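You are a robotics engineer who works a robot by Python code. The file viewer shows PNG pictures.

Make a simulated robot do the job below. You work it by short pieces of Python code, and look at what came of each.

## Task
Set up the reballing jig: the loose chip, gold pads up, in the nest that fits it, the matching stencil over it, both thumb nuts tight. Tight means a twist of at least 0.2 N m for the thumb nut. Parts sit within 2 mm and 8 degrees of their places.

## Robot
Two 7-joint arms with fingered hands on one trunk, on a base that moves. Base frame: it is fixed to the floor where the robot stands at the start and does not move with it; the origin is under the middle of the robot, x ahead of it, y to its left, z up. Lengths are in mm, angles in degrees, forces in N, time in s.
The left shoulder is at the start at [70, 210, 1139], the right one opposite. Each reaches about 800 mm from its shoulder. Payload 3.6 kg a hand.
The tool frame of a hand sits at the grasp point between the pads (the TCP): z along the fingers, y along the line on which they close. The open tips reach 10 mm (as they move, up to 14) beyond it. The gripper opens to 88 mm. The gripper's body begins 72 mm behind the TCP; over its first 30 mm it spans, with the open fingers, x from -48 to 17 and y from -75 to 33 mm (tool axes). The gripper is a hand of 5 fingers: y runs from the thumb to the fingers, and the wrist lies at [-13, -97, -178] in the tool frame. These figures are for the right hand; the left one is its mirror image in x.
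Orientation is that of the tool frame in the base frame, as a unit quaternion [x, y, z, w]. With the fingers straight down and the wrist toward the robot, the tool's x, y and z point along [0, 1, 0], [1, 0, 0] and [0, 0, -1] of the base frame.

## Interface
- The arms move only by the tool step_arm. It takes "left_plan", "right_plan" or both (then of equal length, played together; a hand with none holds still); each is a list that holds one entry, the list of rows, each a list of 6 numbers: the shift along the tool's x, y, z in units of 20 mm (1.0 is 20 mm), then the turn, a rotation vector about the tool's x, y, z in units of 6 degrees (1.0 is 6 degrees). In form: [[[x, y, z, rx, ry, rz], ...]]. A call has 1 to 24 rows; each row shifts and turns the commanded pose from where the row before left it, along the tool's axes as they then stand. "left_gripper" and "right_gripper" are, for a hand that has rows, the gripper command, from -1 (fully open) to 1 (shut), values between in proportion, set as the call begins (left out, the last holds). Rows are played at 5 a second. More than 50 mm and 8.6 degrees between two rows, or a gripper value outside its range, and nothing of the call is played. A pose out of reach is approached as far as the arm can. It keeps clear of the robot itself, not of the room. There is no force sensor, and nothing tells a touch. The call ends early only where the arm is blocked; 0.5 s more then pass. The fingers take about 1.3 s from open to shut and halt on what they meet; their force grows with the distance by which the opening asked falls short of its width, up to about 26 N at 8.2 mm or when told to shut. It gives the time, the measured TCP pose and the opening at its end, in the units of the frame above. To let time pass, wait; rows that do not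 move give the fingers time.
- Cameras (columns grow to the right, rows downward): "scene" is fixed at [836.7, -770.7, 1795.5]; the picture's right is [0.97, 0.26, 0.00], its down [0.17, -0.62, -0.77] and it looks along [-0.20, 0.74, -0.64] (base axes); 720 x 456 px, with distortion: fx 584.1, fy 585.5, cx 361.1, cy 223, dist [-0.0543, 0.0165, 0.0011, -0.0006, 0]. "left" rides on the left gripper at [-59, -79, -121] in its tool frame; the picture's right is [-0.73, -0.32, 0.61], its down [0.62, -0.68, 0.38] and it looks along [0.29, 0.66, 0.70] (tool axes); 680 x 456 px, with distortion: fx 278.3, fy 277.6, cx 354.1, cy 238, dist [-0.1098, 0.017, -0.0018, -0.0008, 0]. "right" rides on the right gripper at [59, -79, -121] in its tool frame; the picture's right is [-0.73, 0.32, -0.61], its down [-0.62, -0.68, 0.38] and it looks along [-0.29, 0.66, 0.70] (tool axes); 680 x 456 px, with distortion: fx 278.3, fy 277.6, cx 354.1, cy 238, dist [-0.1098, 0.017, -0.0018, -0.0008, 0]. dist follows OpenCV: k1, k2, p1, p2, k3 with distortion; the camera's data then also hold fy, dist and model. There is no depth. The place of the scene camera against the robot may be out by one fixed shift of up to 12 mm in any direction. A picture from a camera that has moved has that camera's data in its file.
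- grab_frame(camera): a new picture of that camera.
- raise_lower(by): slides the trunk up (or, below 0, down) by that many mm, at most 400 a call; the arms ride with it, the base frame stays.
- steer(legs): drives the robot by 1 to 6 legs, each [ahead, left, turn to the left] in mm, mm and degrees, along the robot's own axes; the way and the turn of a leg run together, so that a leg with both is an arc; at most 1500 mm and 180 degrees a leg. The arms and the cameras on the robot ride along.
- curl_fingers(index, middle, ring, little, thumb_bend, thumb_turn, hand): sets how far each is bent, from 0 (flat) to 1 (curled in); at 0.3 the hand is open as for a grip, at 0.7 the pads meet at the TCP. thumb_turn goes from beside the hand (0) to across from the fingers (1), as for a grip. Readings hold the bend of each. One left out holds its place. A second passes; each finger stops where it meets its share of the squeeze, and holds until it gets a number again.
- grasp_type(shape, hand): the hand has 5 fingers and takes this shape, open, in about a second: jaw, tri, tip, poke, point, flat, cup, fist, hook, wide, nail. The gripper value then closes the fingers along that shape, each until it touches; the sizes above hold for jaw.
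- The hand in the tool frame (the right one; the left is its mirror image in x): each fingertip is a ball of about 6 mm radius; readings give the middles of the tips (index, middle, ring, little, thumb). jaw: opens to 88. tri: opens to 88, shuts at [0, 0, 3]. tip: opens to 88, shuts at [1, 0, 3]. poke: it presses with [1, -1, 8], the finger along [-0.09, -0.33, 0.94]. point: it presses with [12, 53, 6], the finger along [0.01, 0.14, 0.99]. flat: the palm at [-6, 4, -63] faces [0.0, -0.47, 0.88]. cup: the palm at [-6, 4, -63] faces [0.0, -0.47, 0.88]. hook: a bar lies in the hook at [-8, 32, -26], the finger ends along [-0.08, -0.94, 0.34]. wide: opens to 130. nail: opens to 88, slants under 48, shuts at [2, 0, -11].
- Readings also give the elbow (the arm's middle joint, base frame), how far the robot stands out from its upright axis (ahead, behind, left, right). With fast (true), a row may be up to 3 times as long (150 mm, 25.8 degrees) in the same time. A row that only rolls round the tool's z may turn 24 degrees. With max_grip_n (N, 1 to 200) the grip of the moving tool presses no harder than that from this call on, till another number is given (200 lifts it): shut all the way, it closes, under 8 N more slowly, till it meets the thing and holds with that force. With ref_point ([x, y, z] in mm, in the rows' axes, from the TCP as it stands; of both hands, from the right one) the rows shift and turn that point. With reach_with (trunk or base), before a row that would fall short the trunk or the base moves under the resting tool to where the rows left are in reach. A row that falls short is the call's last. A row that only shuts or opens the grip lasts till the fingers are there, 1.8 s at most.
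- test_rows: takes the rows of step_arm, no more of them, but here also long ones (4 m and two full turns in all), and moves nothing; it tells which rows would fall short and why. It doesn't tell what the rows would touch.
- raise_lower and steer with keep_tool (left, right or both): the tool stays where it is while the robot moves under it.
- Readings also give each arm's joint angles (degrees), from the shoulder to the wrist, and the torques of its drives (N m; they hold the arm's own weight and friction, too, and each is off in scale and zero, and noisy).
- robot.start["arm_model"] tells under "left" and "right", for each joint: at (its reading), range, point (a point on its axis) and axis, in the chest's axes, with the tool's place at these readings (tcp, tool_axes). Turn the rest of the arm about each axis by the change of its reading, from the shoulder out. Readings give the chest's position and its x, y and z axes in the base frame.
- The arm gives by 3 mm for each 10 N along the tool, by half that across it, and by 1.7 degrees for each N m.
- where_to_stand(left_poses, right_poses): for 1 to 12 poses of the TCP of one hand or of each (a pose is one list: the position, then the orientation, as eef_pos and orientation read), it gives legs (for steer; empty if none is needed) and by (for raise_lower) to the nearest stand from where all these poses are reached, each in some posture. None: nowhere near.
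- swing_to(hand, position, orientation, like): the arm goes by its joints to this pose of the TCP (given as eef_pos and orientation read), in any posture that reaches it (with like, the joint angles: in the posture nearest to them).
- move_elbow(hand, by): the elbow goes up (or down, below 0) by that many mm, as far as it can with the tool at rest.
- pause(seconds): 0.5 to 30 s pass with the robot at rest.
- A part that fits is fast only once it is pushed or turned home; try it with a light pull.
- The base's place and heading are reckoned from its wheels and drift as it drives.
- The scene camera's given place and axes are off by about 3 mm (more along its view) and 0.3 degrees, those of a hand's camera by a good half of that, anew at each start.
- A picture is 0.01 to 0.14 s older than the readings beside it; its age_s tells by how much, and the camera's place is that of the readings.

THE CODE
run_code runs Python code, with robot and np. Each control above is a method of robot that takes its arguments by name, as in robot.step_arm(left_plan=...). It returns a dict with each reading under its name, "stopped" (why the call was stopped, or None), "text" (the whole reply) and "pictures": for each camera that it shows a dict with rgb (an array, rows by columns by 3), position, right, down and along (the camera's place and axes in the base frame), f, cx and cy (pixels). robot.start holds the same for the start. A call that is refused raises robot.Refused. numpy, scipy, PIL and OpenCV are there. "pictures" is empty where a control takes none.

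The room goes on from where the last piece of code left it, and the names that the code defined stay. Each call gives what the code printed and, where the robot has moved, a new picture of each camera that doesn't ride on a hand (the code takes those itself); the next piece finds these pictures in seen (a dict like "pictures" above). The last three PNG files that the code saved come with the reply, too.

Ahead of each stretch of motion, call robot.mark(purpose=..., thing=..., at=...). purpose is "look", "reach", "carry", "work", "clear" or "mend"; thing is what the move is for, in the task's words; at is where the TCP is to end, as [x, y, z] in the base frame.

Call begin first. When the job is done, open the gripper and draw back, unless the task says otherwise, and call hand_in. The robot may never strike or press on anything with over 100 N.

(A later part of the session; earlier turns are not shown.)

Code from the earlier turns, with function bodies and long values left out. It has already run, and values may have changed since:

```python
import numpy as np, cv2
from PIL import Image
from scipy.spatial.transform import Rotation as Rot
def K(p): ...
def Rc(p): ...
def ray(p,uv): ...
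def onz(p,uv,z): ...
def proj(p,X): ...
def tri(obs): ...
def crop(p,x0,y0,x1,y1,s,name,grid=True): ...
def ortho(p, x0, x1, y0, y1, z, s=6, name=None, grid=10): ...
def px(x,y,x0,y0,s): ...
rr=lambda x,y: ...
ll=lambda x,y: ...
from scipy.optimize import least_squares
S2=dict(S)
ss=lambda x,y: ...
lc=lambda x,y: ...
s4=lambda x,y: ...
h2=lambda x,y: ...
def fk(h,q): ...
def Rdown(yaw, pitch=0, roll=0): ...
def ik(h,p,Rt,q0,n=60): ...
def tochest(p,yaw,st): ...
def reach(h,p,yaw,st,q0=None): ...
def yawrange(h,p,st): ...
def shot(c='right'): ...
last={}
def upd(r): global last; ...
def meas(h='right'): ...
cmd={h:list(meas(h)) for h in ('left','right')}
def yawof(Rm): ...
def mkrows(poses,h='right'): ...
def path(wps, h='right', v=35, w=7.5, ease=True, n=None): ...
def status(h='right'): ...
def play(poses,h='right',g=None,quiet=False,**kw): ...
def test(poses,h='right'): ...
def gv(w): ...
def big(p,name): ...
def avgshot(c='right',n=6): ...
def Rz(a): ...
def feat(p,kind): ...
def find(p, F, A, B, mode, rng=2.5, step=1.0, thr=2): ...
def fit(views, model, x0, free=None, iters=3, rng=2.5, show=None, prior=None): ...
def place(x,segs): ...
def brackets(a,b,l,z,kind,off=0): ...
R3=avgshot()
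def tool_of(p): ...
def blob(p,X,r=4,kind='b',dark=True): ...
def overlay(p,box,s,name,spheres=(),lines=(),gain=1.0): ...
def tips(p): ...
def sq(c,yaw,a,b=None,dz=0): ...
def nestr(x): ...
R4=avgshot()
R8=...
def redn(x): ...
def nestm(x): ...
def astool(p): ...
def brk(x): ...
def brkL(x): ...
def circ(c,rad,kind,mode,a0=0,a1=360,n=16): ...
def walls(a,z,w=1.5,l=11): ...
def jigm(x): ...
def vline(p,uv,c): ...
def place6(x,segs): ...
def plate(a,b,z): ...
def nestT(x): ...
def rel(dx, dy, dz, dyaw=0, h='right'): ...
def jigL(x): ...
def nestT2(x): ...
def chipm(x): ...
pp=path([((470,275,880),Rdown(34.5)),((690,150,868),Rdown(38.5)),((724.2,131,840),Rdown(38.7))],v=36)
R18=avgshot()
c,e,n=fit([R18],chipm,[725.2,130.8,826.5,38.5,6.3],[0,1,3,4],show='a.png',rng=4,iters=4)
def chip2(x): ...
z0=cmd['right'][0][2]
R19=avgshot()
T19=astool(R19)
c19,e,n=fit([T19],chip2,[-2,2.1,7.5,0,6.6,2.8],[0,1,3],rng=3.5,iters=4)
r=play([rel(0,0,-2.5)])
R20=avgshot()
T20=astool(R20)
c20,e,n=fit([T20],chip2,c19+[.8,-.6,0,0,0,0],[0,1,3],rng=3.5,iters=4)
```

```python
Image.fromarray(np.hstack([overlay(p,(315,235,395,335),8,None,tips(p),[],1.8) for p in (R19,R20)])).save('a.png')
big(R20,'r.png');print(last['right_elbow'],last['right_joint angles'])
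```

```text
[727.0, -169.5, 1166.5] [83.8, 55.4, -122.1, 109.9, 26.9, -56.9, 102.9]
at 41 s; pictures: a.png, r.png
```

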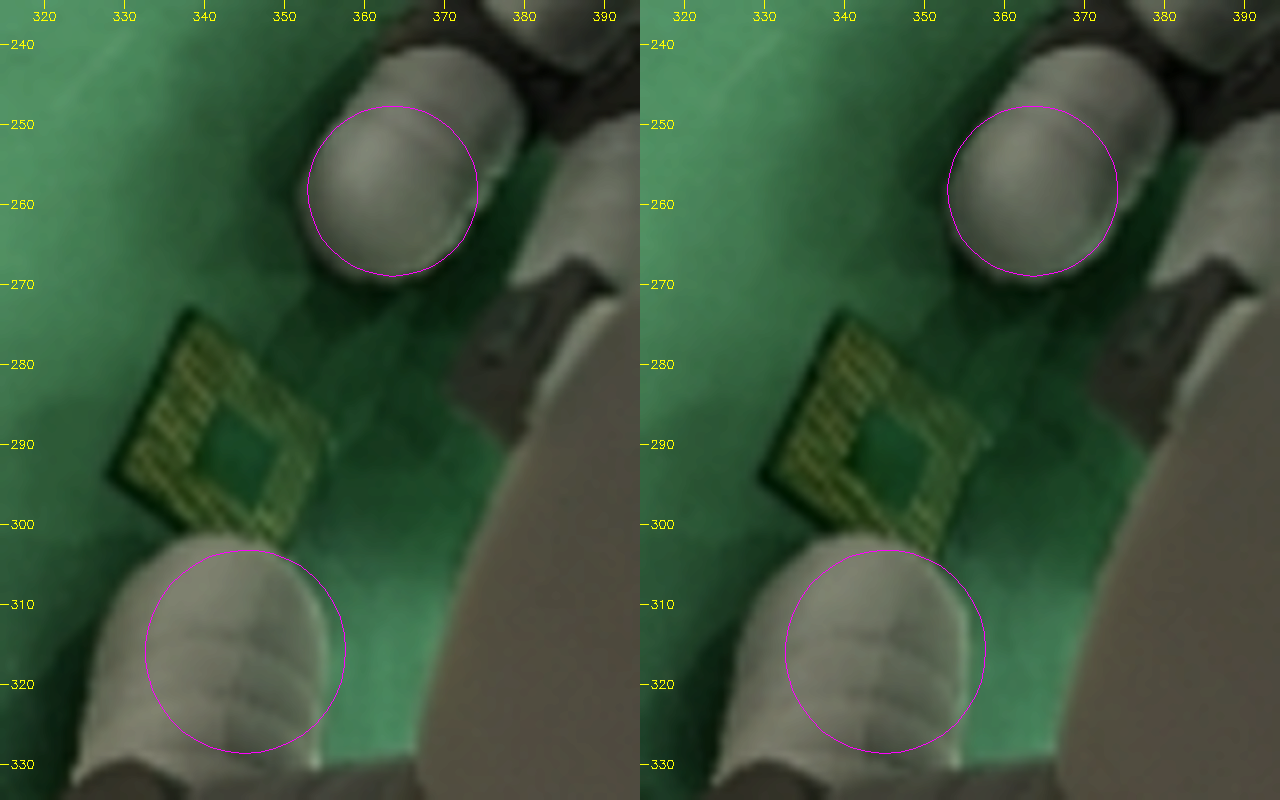

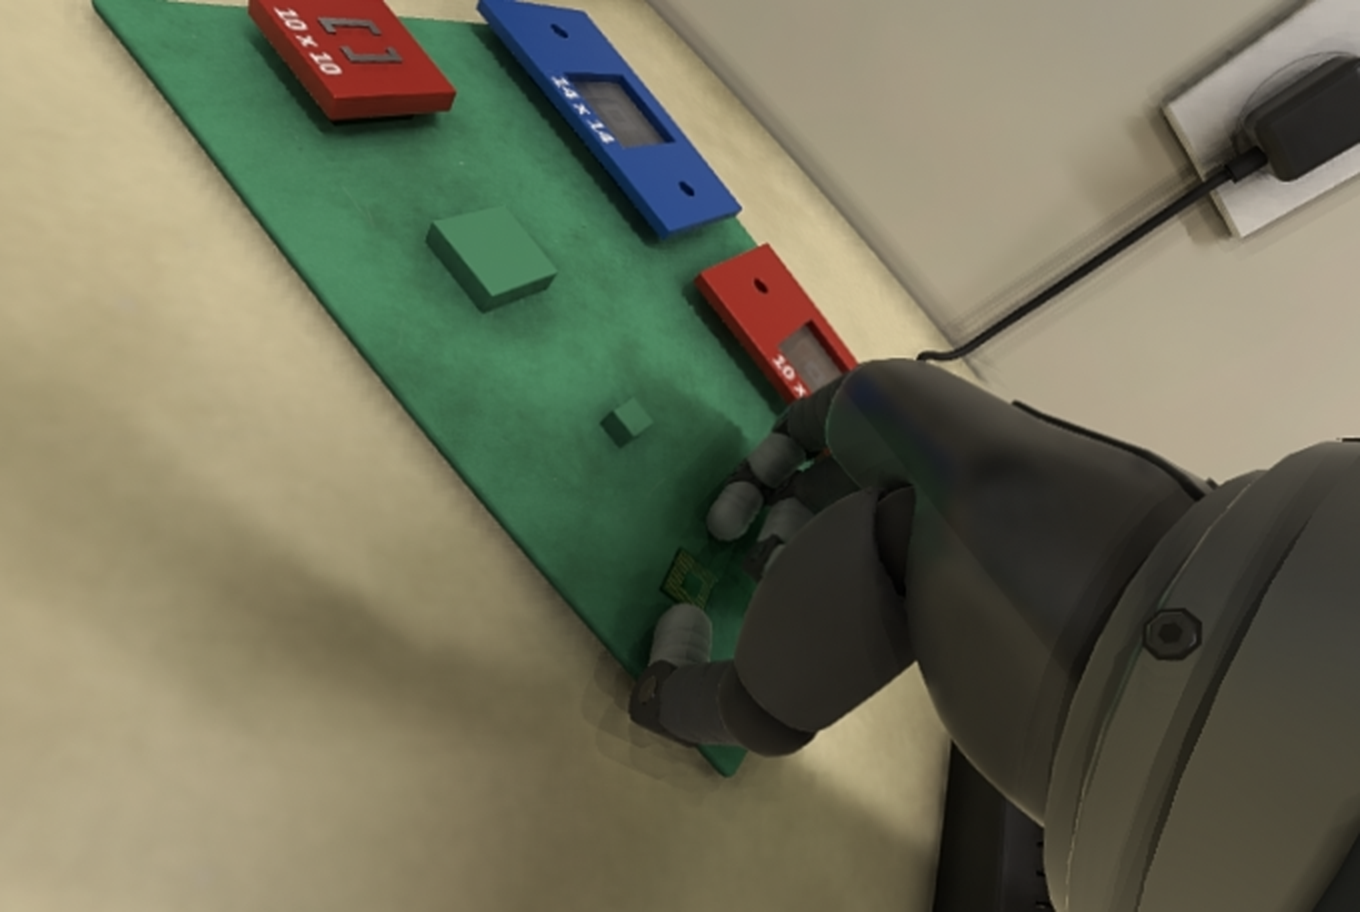

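```python
for p,uv in ((T19,(344,291)),(T20,(345.3,290.8))):
    g=onz(p,uv,8);c,e,n=fit([p],chip2,[*g,0,6.6,2.8],[0,1,3,4,5],rng=2,iters=4,show='a.png');print(g,c,e,n)
def post(x):
    a=x[4];return place(x,[((a-2,a,0),(-a+2,a,0),'g',1),((-a,a-2,0),(-a,-a+2,0),'g',1)])
crop(R20,200,90,340,235,7,'b.png');
```

```text
[-5.6   4.24  8.  ] [-5.57  4.55  8.   -1.57  6.4   2.75] 0.388885486022741 37
[-5.02  3.59  8.  ] [-5.09  3.69  8.   -1.45  6.33  2.72] 0.4451620272589256 37
at 41 s; pictures: a.png, b.png
```

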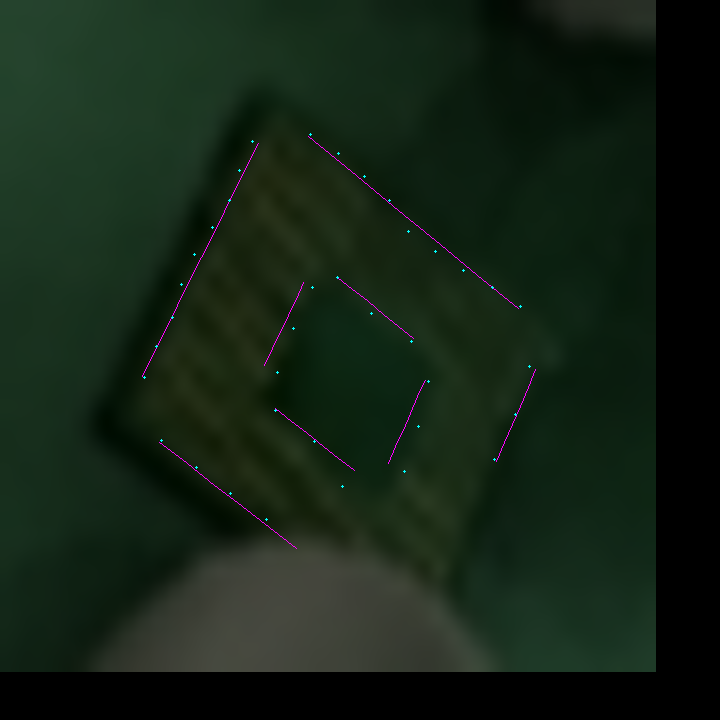

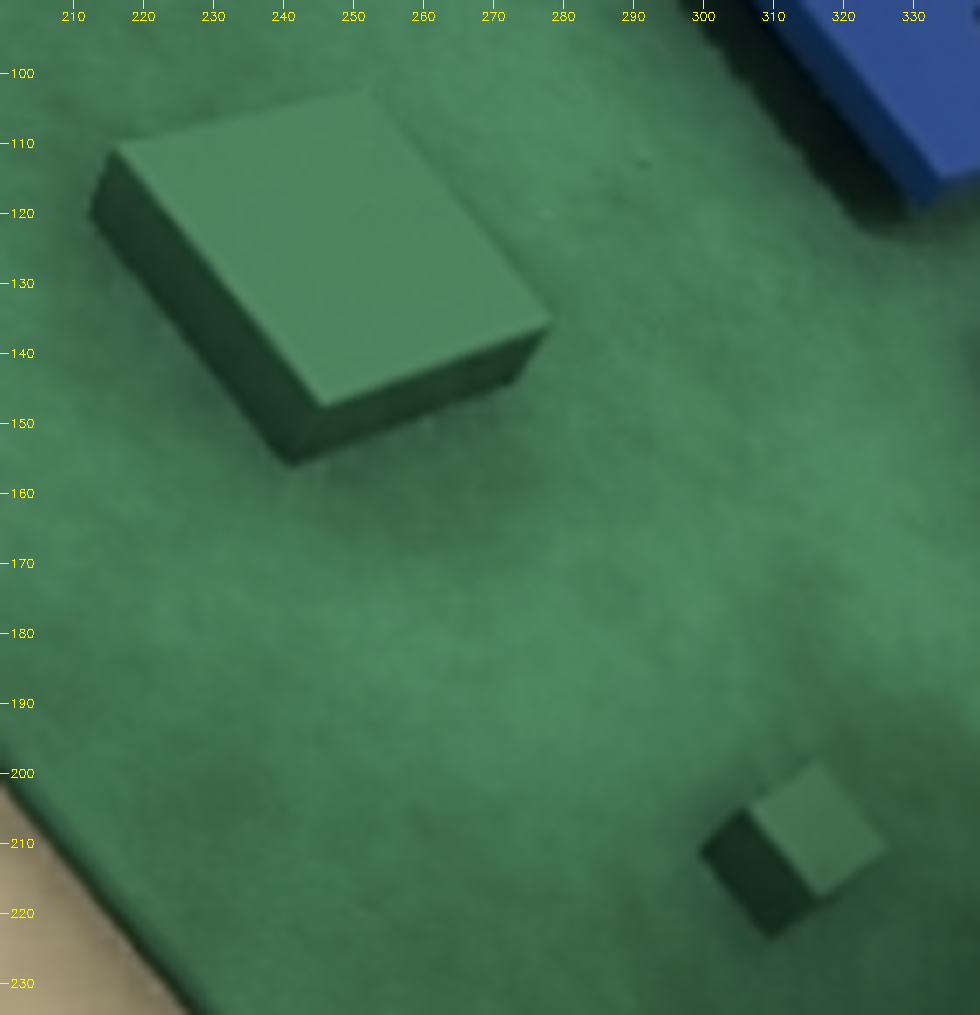

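```python
q20=lambda x,y:px(x,y,200,90,7);q8=lambda x,y:px(x,y,150,60,8)
A=tri([(R20,q20(323,408)),(R8,q8(1162,821))]);B=tri([(R20,q20(293,467)),(R8,q8(1128,859))]);print('post nearR top',A,'bottom',B)
A=tri([(R20,q20(113,145)),(R8,q8(925,719))]);B=tri([(R20,q20(88,217)),(R8,q8(898,766))]);print('post nearL top',A,'bottom',B)
print('post height',vline(R20,q20(293,467),onz(R20,q20(323,408),835.4)),onz(R20,q20(323,408),835.4),onz(R20,q20(113,145),835.4),onz(R20,q20(552,321),835.4))
print('cube',vline(R20,q20(771,939),onz(R20,q20(817,900),835.4)),onz(R20,q20(817,900),835.4))
print('red nest',*fit([R20],redn,[679,288.5,841.4,21.5,18,6.3,.7],[0,1,3,4],rng=4,iters=4))
for z in (825,827,829):
    print(z,[onz(p,uv,z) for p,uv in ((R18,(331.5,295.2)),(R19,(344,291)),(R20,(345.3,290.8)))],onz(R8,h2(750,410),z))
Image.fromarray(np.hstack([overlay(p,(300,290,400,400),7,None,[],[],1.8) for p in (R18,R20)])).save('a.png')
```

```text
post nearR top (array([695.98, 215.87, 831.63]), [0.73, 0.73]) bottom (array([696.33, 216.06, 824.38]), [0.83, 0.83])
post nearL top (array([686.95, 238.2 , 831.99]), [0.83, 0.83]) bottom (array([687.01, 237.95, 824.83]), [0.95, 0.95])
post height [693.07 212.29 828.67] [692.97 212.37 835.4 ] [684.36 234.05 835.4 ] [714.42 221.29 835.4 ]
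cube [716.92 171.03 828.7 ] [716.92 171.03 835.4 ]
red nest [678.95 286.12 841.4   22.    16.92   6.3    0.7 ] 0.5009669502224615 100
825 [array([726.63, 132.6 , 825.  ]), array([726.04, 131.85, 825.  ]), array([724.67, 131.85, 825.  ])] [725.67 134.07 825.  ]
827 [array([725.15, 132.55, 827.  ]), array([724.43, 131.85, 827.  ]), array([723.03, 131.87, 827.  ])] [723.23 135.21 827.  ]
829 [array([723.67, 132.49, 829.  ]), array([722.81, 131.86, 829.  ]), array([721.39, 131.88, 829.  ])] [720.8  136.34 829.  ]
at 41 s; pictures: a.png
```

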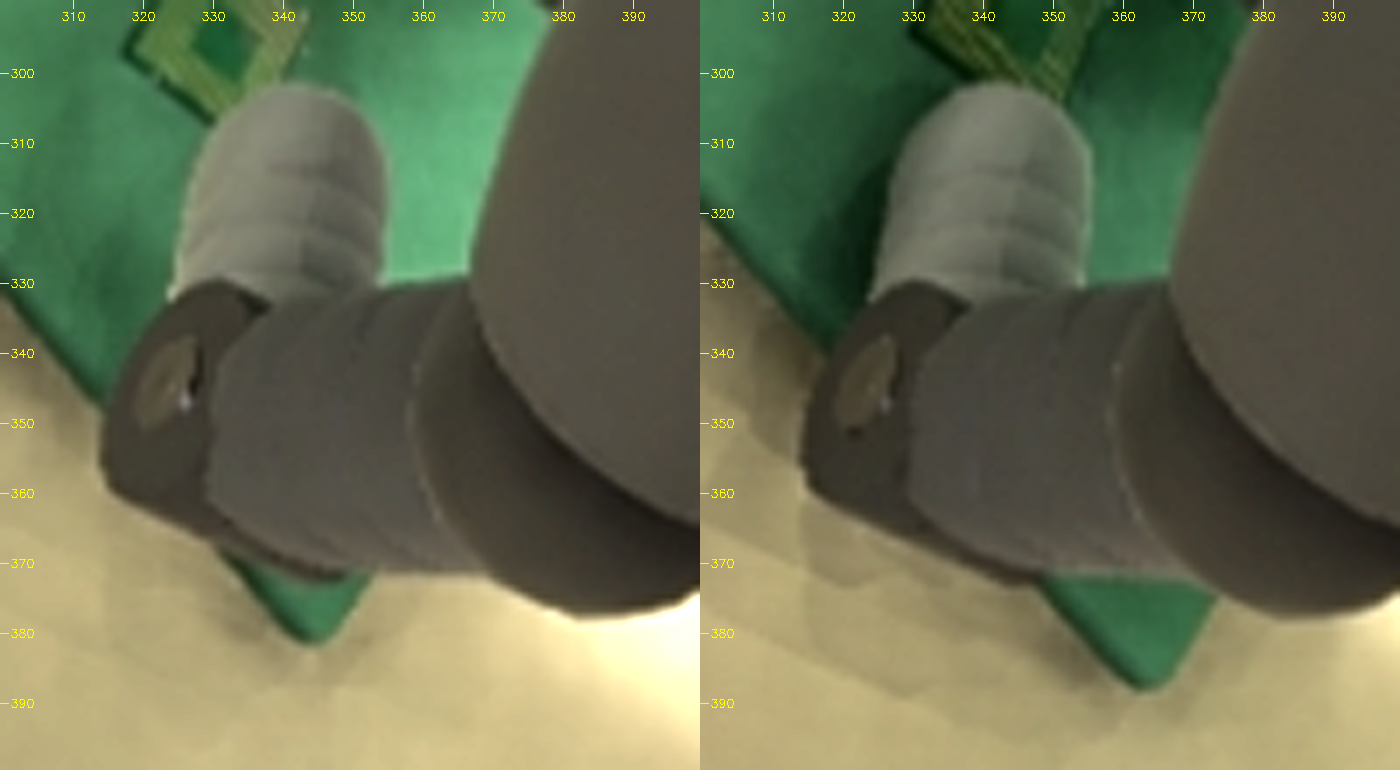

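```python
r=play([rel(0,0,4.5),rel(-2.6,1.4,6.5,-0.8),rel(-2.6,1.4,4.0,-0.8)])
R21=avgshot();T21=astool(R21);print(tool_of(R21)[0],last['right_joint torques'])
c21,e,n=fit([T21],chip2,[-3.2,2.8,7.5,-.6,6.4,2.75],[0,1,3,4,5],rng=2.5,iters=4,show='b.png');print(c21,e,n)
Image.fromarray(np.hstack([overlay(p,(315,235,395,335),8,None,tips(p),[],1.8) for p in (R20,R21)])).save('a.png')
```

```text
t 41.5 stop None pos [726.5 129.8 820.9] cmd [725.6 131.1 819.5] yaw 35.8 roterr [ 0.05 -0.15  0.14] w 24.0 tips [1.3, 18.1, -10.0] [0.4, -19.1, -12.1]
[726.55 129.26 821.28] [9.42, 0.31, 5.91, 0.81, -0.5, 0.08, 0.07]
[-2.19  3.2   7.5   0.62  6.32  2.83] 0.3729233028220204 36
at 41 s; pictures: scene, b.png, a.png
```

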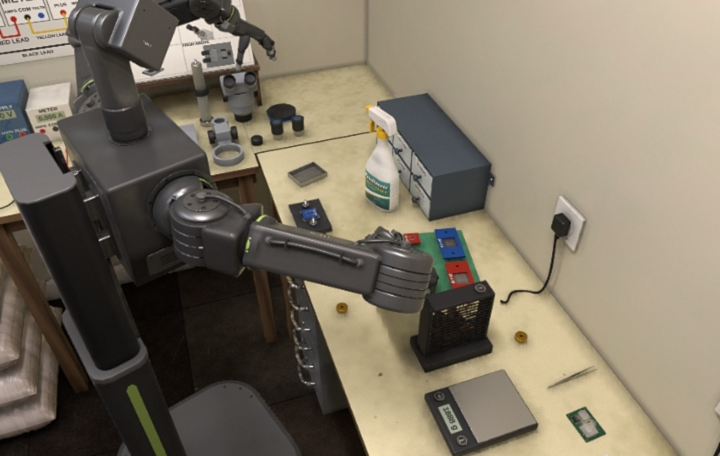

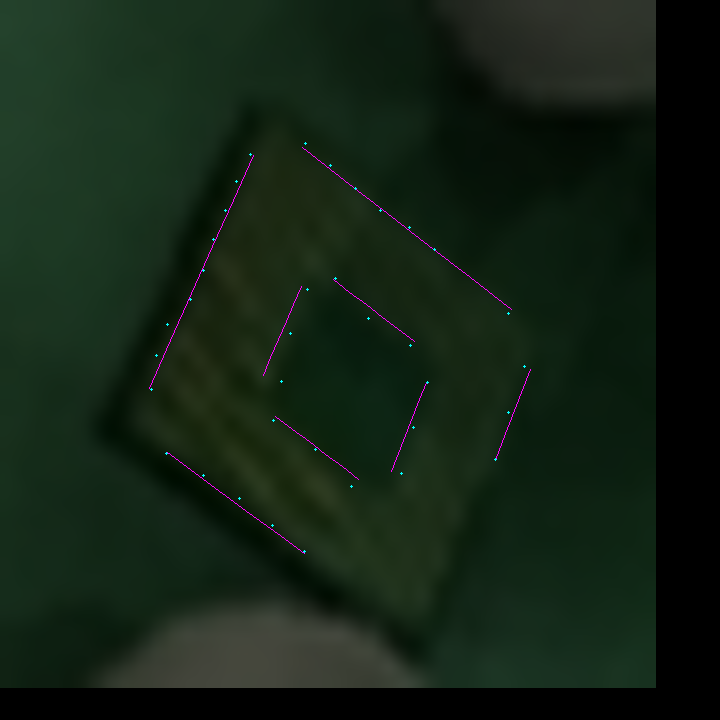

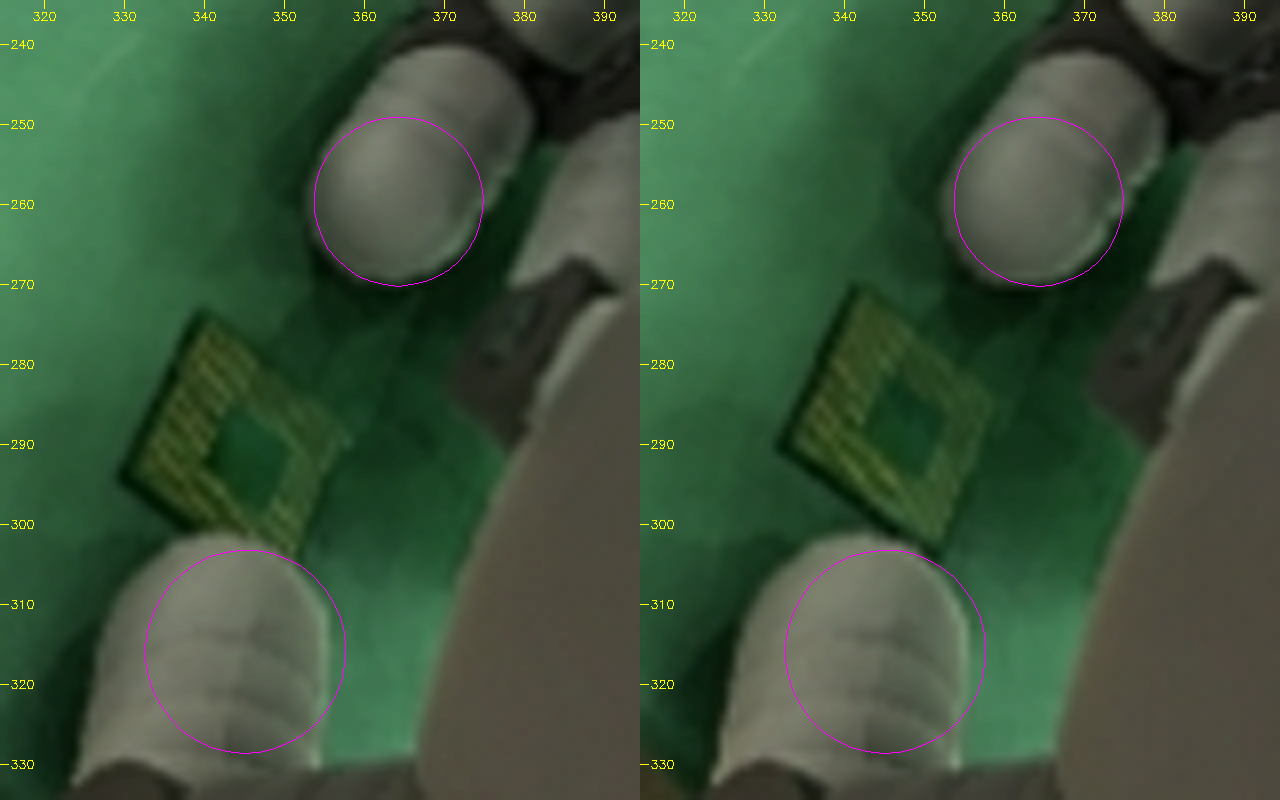

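```python
def relmove(pa,pb,zf,mask=None):
    # motion of the hand between two pictures, from features taken to lie at height zf(uv) in the upright tool frame of the first
    Ta,Tb=astool(pa),astool(pb);ga=cv2.cvtColor(pa['rgb'],cv2.COLOR_RGB2GRAY);gb=cv2.cvtColor(pb['rgb'],cv2.COLOR_RGB2GRAY)
    f=cv2.goodFeaturesToTrack(ga,150,0.02,5,mask=mask)
    g,st_,_=cv2.calcOpticalFlowPyrLK(ga,gb,f,None,winSize=(11,11),maxLevel=2);f=f[st_[:,0]==1,0];g=g[st_[:,0]==1,0]
    X=np.array([onz(Ta,u,zf(u)) for u in f])
    def res(x): return np.r_[(proj(Tb,(X-x[:3])@Rot.from_rotvec(np.radians(x[3:])).as_matrix())-g).ravel(),x[3:]*1.0]
    o=least_squares(res,np.zeros(6),loss='cauchy',f_scale=.2);return o.x,np.median(abs(o.fun)),len(f)
mk=np.zeros((456,680),'u1');mk[5:235,110:345]=1;mk[265:298,322:352]=1
zf=lambda u: 7.5 if u[1]>250 else (13 if u[1]>85 and u[0]<335 else 18)
print(relmove(R19,R20,zf,mk));print(relmove(R19,R21,zf,mk));print(relmove(R20,R21,zf,mk))
```

```text
(array([ 0.4 ,  0.23, -1.14,  0.05, -0.2 , -0.03]), np.float64(0.05790147192715267), 50)
(array([-3.44,  1.07,  0.54, -0.02, -0.06, -0.45]), np.float64(0.07920952424888128), 50)
(array([-3.93,  0.87,  1.69, -0.07,  0.12, -0.45]), np.float64(0.0712324857769886), 45)
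at 41 s; pictures: none, as the robot has not moved
```

```python
r=play([rel(0,0,-0.5)],g=1,max_grip_n=5)
r=play([tuple(cmd['right'])],g=1)
R22=avgshot();T22=astool(R22)
Image.fromarray(np.hstack([overlay(p,(315,235,395,335),8,None,[],[],1.8) for p in (R21,R22)])).save('a.png')
```

```text
t 43.2 stop None pos [726.6 129.6 821.1] cmd [725.6 131.1 819. ] yaw 35.8 roterr [ 0.1  -0.05  0.14] w 6.8 tips [2.8, 8.3, -9.5] [1.7, -13.0, -11.1]
t 43.6 stop None pos [726.6 129.7 821.1] cmd [725.6 131.1 819. ] yaw 35.8 roterr [ 0.1  -0.05  0.14] w 6.7 tips [2.8, 8.3, -9.5] [1.7, -13.0, -11.1]
at 44 s; pictures: scene, a.png
```

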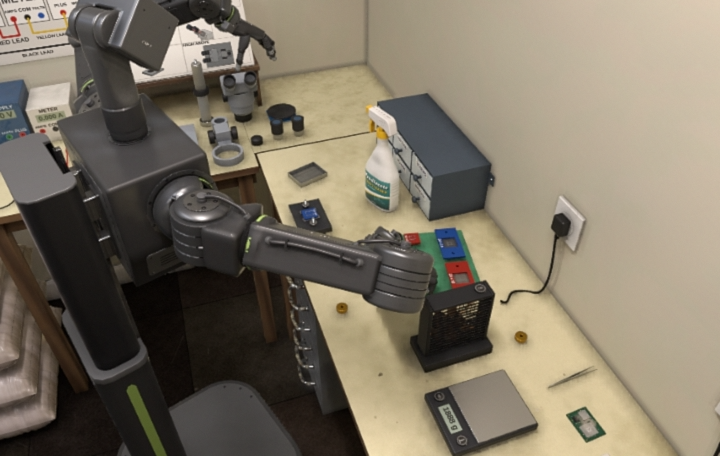

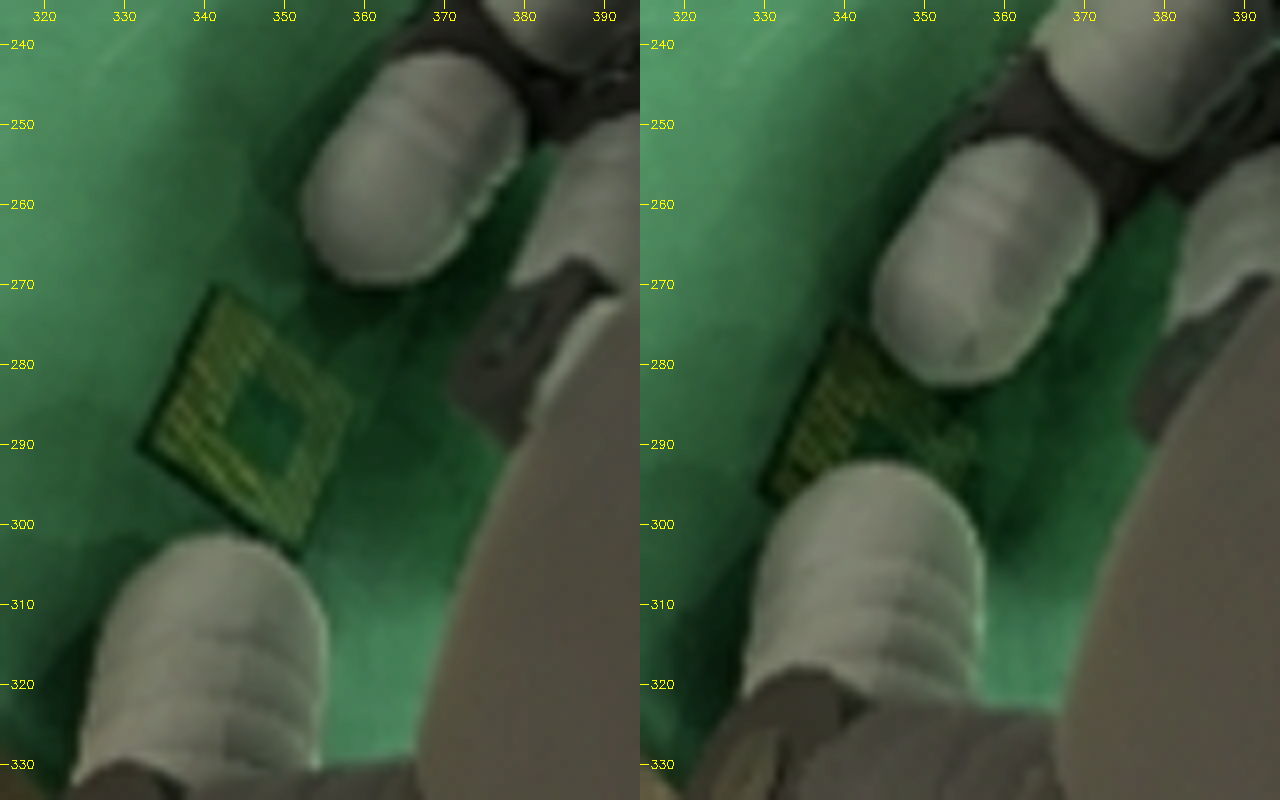

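```python
robot.mark(purpose='carry',thing='chip',at=[412,309,842])
r=play([rel(0,0,d) for d in (4,11,19,27)])
R23=avgshot();T23=astool(R23)
Image.fromarray(np.hstack([overlay(p,(320,255,375,315),12,None,[],[],2.2) for p in (R22,R23)])).save('a.png')
```

```text
t 44.9 stop None pos [727.1 130.  846.4] cmd [725.6 131.1 846. ] yaw 35.8 roterr [ 0.1  -0.05  0.14] w 6.2 tips [2.7, 7.4, -8.7] [1.7, -13.0, -11.1]
at 45 s; pictures: scene, a.png
```

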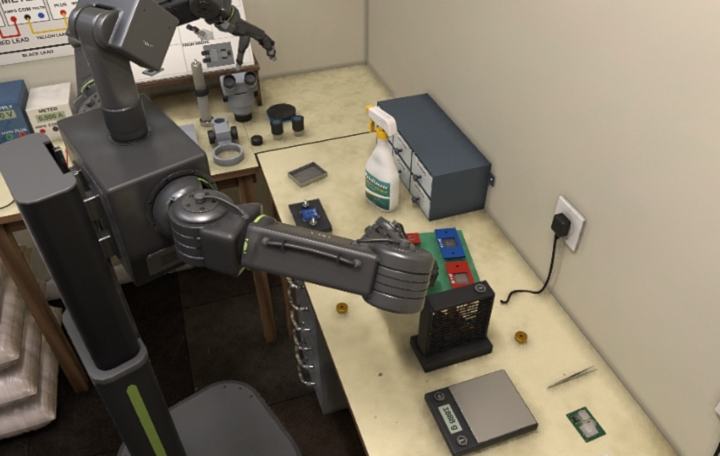

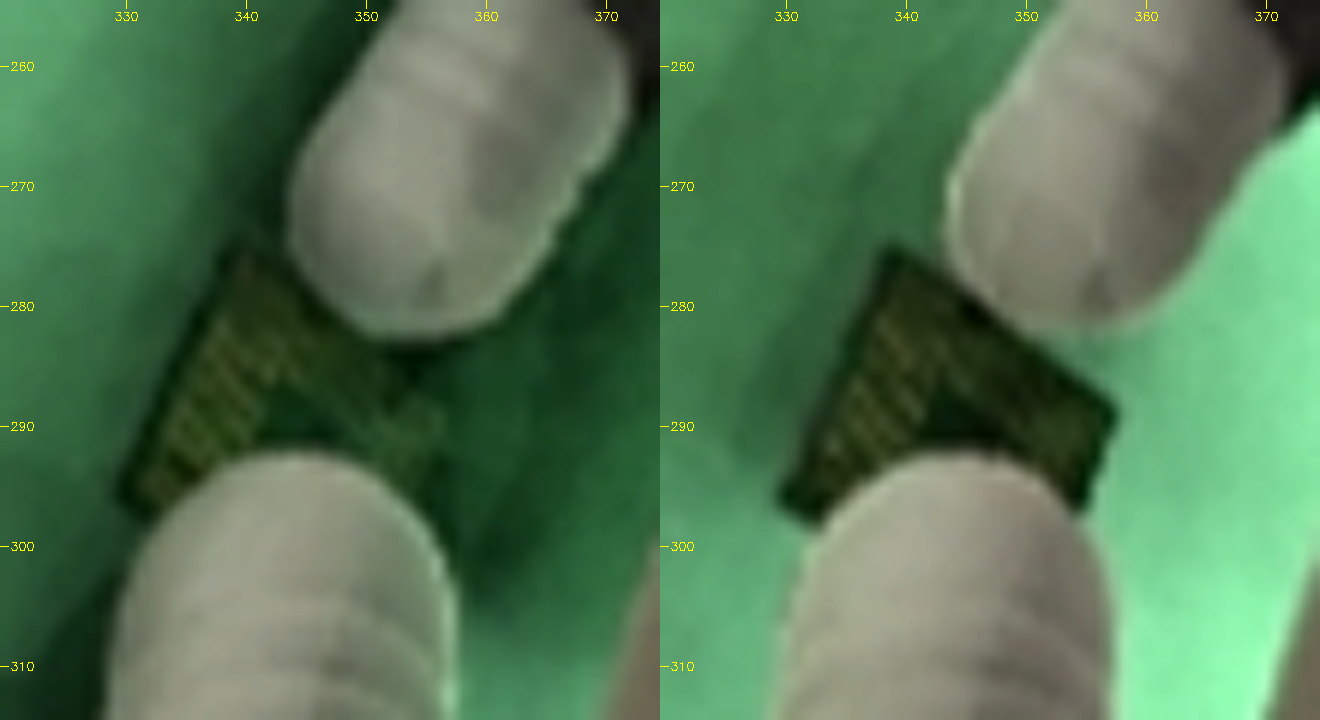

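```python
def chipS(x,t=1.4):
    a=7
    return place6(x,[((a,-a+1,0),(a,-3.5,0),'g',-1),((a,3.5,0),(a,a-1,0),'g',-1),((a-1,a,-t),(-a+1,a,-t),'g',-1),((-a,a-.8,-t),(-a,5.3,-t),'g',-1),((2.5,-a,0),(a-1,-a,0),'g',-1)])
g=onz(T23,(344.3,291.8),7)
ch,e,n=fit([T23],chipS,[*g,0,0,0],[0,1,2,3],show='a.png',iters=4);print(ch,e,n)
for z in (5,6,7,8): print(*fit([T23],chipS,[*onz(T23,(344.3,291.8),z),0,0,0],[0,1,3],iters=4))
tg=np.array([409.5,309.7,0])-Rz(33.8)@[ch[0],ch[1],0]-[1.2,-0.2,0];print(tg)
pp=path([((690,152,868),Rdown(35.5)),((470,275,876),Rdown(34)),((tg[0]+8,tg[1]-5,872),Rdown(34)),((tg[0],tg[1],864),Rdown(34)),((tg[0],tg[1],853),Rdown(34))],v=21)
t_=robot.test_rows(right_plan=[mkrows(pp)])['text'];print(t_,len(pp))
if t_.startswith('every row'):
    r=play(pp);print(r['right_joint angles'])
    R24=avgshot();T24=astool(R24);print(tool_of(R24)[0])
    overlay(R24,(260,215,400,365),7,'b.png',[],[],1.9);
```

```text
[-1.74  0.48  1.78  1.84  0.    0.  ] 0.14360680546787266 21
[-3.81  1.9   5.    1.72  0.    0.  ] 0.29565391996799634 21
[-4.49  2.33  6.    1.51  0.    0.  ] 0.38338041180060056 21
[-5.21  2.76  7.    1.53  0.    0.  ] 0.46667021369006756 21
[-5.9   3.19  8.    1.71  0.    0.  ] 0.5698636446276298 21
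[410.01 310.46   0.  ]
every row is in reach
right fingertips at the last pose, as now bent (base frame): [[416.0, 317.0, 864.0], [413.0, 303.0, 902.0], [418.0, 290.0, 908.0], [423.0, 281.0, 912.0], [399.0, 304.0, 866.0]] 20
t 49.6 stop None pos [410.2 310.8 854.8] cmd [410.  310.5 853. ] yaw 34.2 roterr [-0.21 -0.15  0.21] w 0.1 tips [3.8, 1.9, -10.0] [2.4, -6.4, -11.9]
[90.2, -9.0, -121.4, 91.6, 57.0, -80.6, 131.1]
[409.99 311.81 855.52]
at 50 s; pictures: scene, a.png, b.png
```

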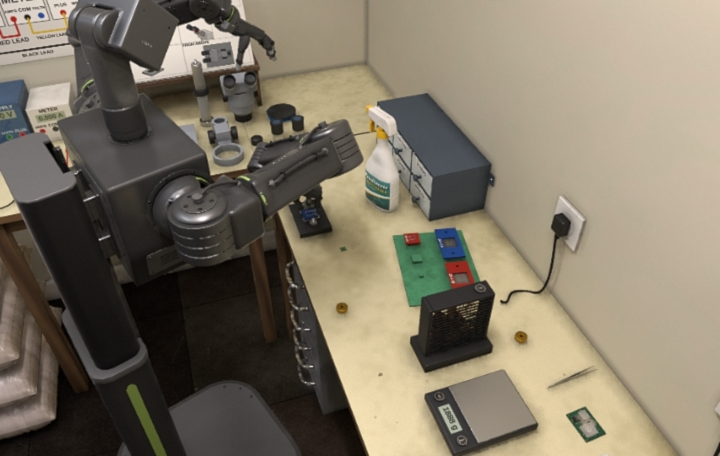

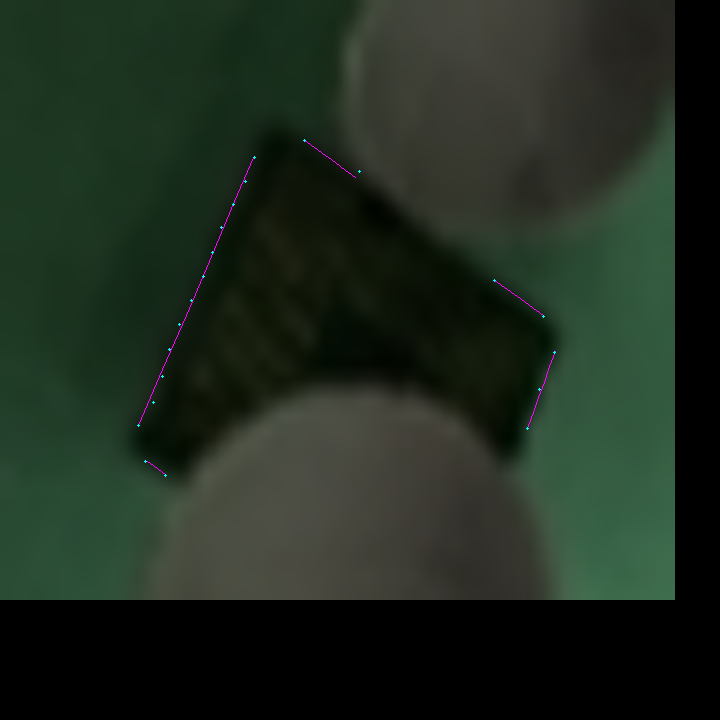

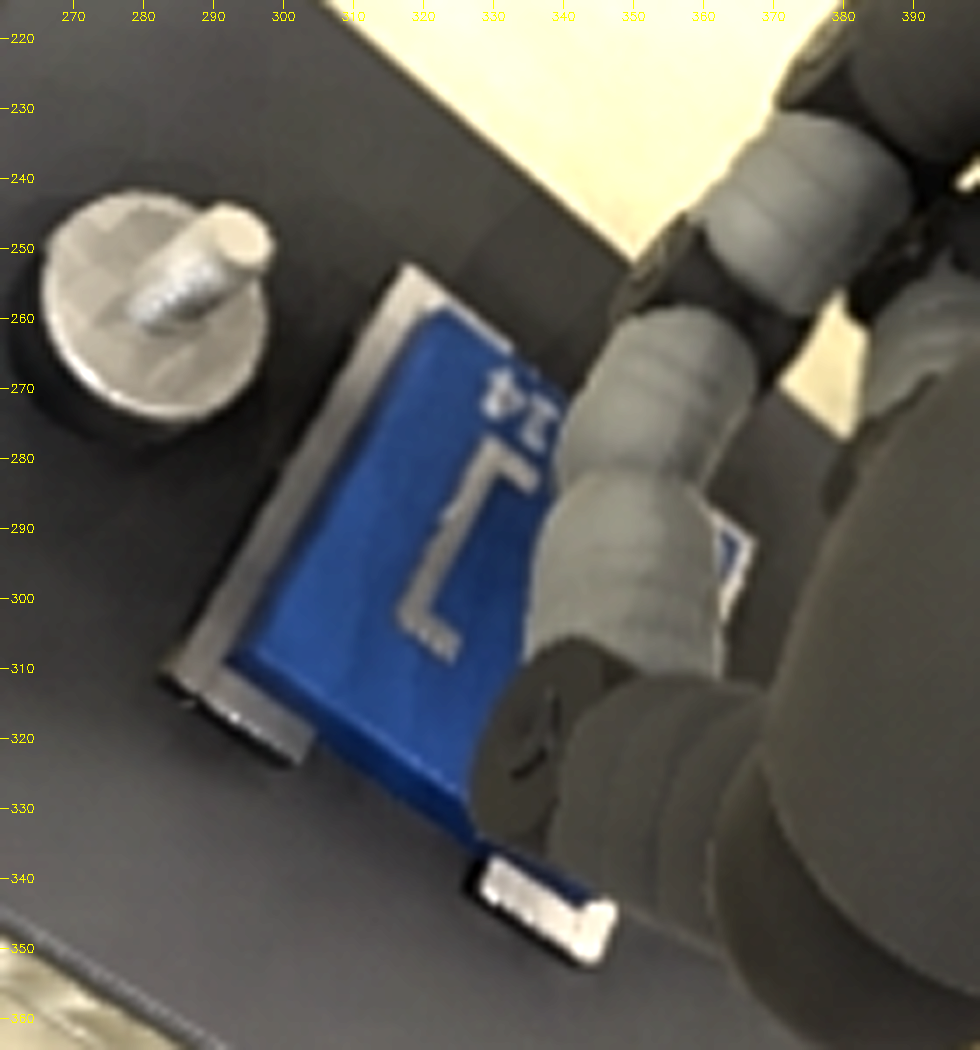

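```python
S4=avgshot('scene');S4['position']=S2['position']
print(onz(S4,(343,248.5),824))
crop(S4,333,239,354,258,36,'a.png');big(R24,'r.png')
ortho(S4,490,550,215,275,824,14,'b.png',10);
```

```text
[519.78 227.67 824.  ]
at 50 s; pictures: a.png, r.png, b.png
```

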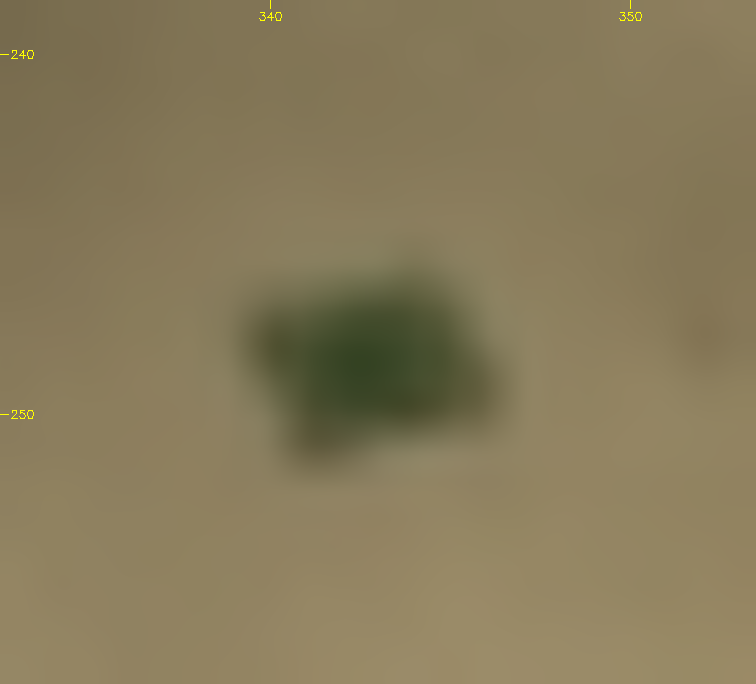

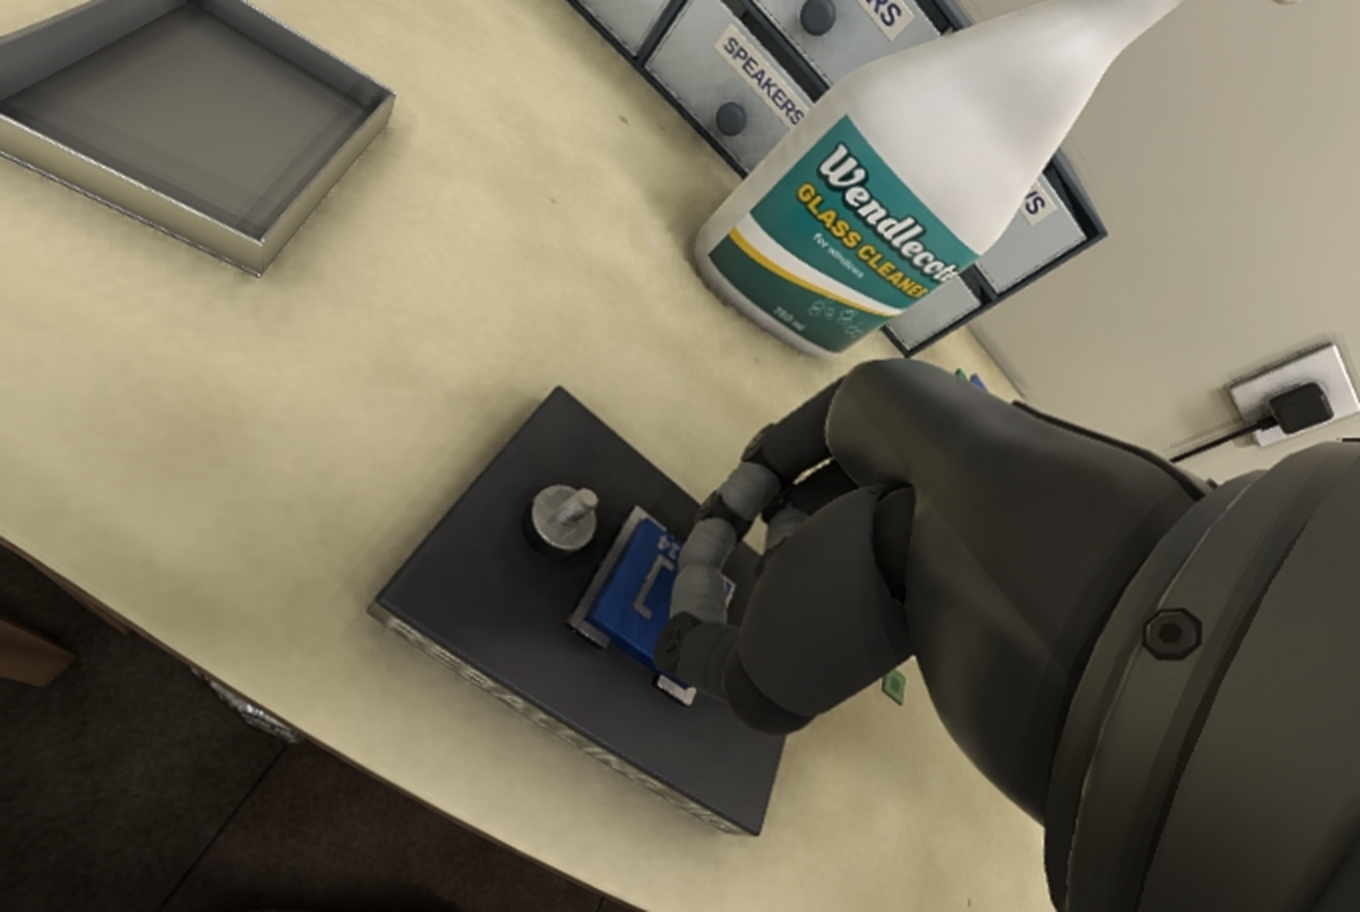

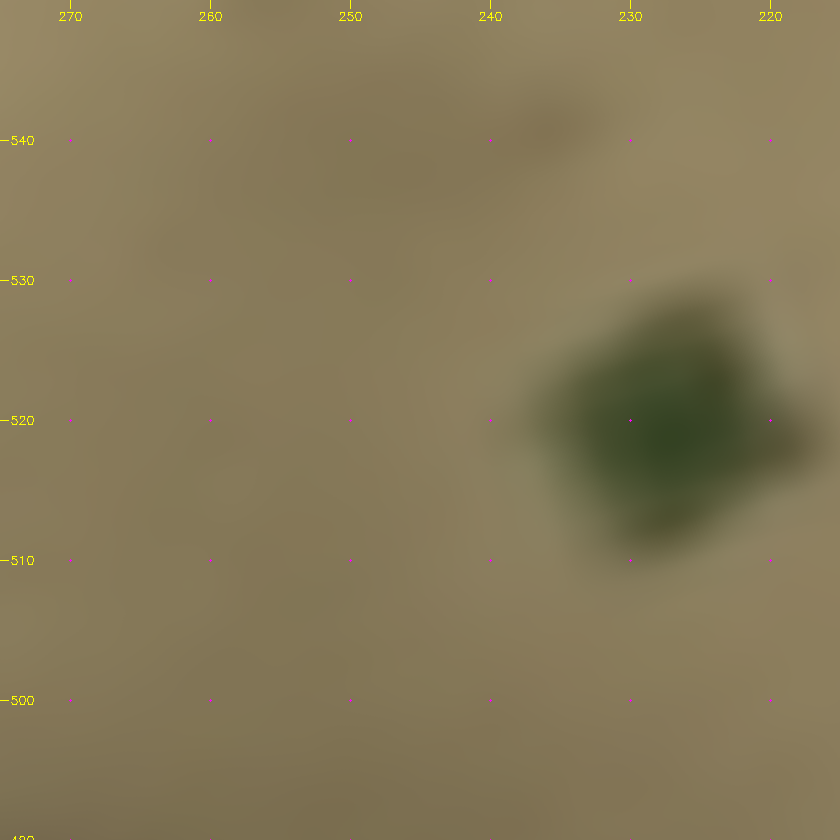

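```python
g=onz(R24,h2(893,685),824);print(g)
ortho(R24,g[0]-18,g[0]+18,g[1]-18,g[1]+18,824,16,'b.png',10)
robot.mark(purpose='mend',thing='chip',at=[521,228,814])
pp=path([((412,309,870),Rdown(34)),((440,288,874),Rdown(34)),((505,238,858),Rdown(34)),((520.5,227,838),Rdown(34))],v=30)
r=play(pp,g=gv(24));print(r['right_joint angles'],r['right_fingertips'],r['right_joint torques'])
R25=avgshot();T25=astool(R25);print(tool_of(R25)[0])
overlay(R25,(295,240,395,335),9,'a.png',[],[],1.3);
```

```text
[516.85 229.27 824.  ]
t 51.6 stop None pos [520.7 226.9 838.5] cmd [520.5 227.  838. ] yaw 33.8 roterr [ 0.1  -0.05 -0.21] w 24.2 tips [1.8, 18.0, -10.6] [1.7, -18.5, -12.0]
[93.3, 12.2, -130.2, 111.8, 44.7, -76.5, 136.4] [[1.8, 18.0, -10.6], [-7.5, -3.5, -39.1], [-20.9, -5.6, -45.8], [-29.9, -7.1, -51.5], [1.7, -18.5, -12.0]] [11.97, 0.24, 4.68, 0.24, -0.4, -0.33, 0.02]
[520.17 227.48 838.75]
at 52 s; pictures: scene, b.png, a.png
```

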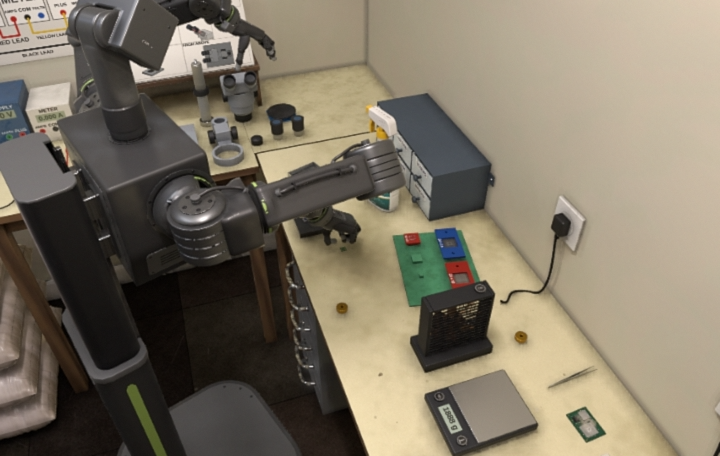

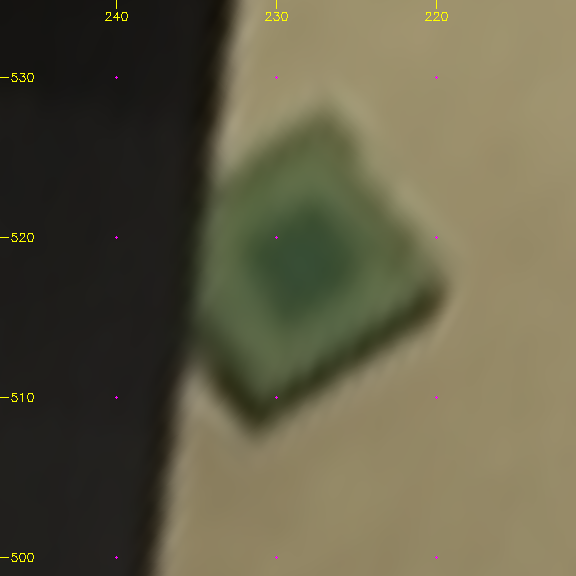

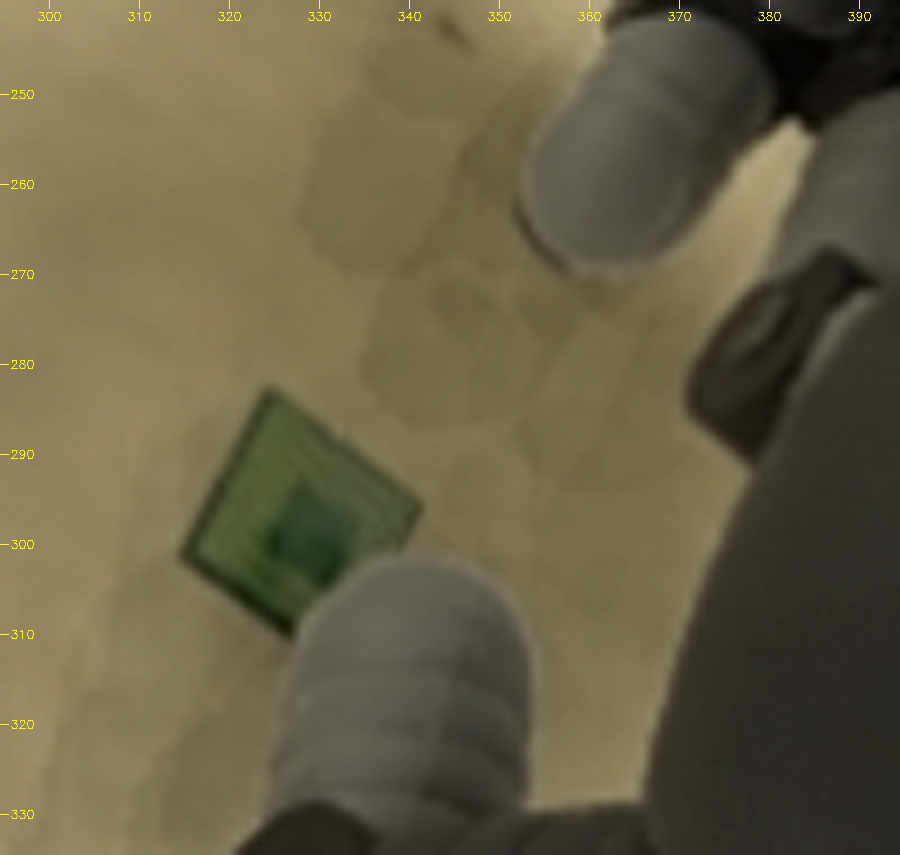

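```python
def chipB(x,t=1.3):
    a=x[4]
    return place(x,[((a,-a+1,0),(a,a-1,0),'r',1),((a-1,a,-t),(-a+1,a,-t),'r',1),((-a,a-1,-t),(-a,0,-t),'r',1),((4,-a,0),(a-1,-a,0),'r',1)])
def chipB(x,t=1.3):
    a=x[4]
    return place(x,[((a,-a+1,0),(a,a-1,0),'r',-1),((a-1,a,-t),(-a+1,a,-t),'r',-1),((-a,a-1,-t),(-a,0,-t),'r',-1),((4,-a,0),(a-1,-a,0),'r',-1)])
zt=824-838.8
c,e,n=fit([T25],chipB,[*onz(T25,(328.8,298.2),zt),0,7],[0,1,3,4],show='b.png',iters=4);print(c,e,n)
dx,dy,dw=c[0]+4.0,c[1]-2.7,c[3]-0.5
z0=cmd['right'][0][2];print(dx,dy,dw)
assert abs(dx)<6 and abs(dy)<6 and abs(dw)<8
r=play(path([rel(dx,dy,-12,dw),rel(dx,dy,816.5-z0,dw)],v=9))
R26=avgshot();T26=astool(R26);print(tool_of(R26)[0],last['right_joint torques'])
print(*fit([T26],chipB,[-4,2.7,6.5,0.5,7],[0,1,3,4],rng=3.5,iters=4))
overlay(R26,(315,235,395,335),8,'a.png',[],[],1.6);
```

```text
[ -1.08   0.36 -14.8   -0.72   6.89] 0.057875026621329276 29
2.923879425233312 -2.3430880180714713 -1.2202334894060396
t 52.8 stop None pos [524.2 225.3 819. ] cmd [524.2 226.7 816.5] yaw 32.8 roterr [-0.1   0.05 -0.01] w 24.2 tips [1.8, 18.0, -10.6] [1.7, -18.5, -12.0]
[523.81 226.63 818.5 ] [12.07, 0.13, 4.91, 0.81, -0.43, -0.32, 0.02]
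[-4.06  3.49  6.5   0.75  6.78] 0.13512930729150496 29
at 53 s; pictures: scene, b.png, a.png
```

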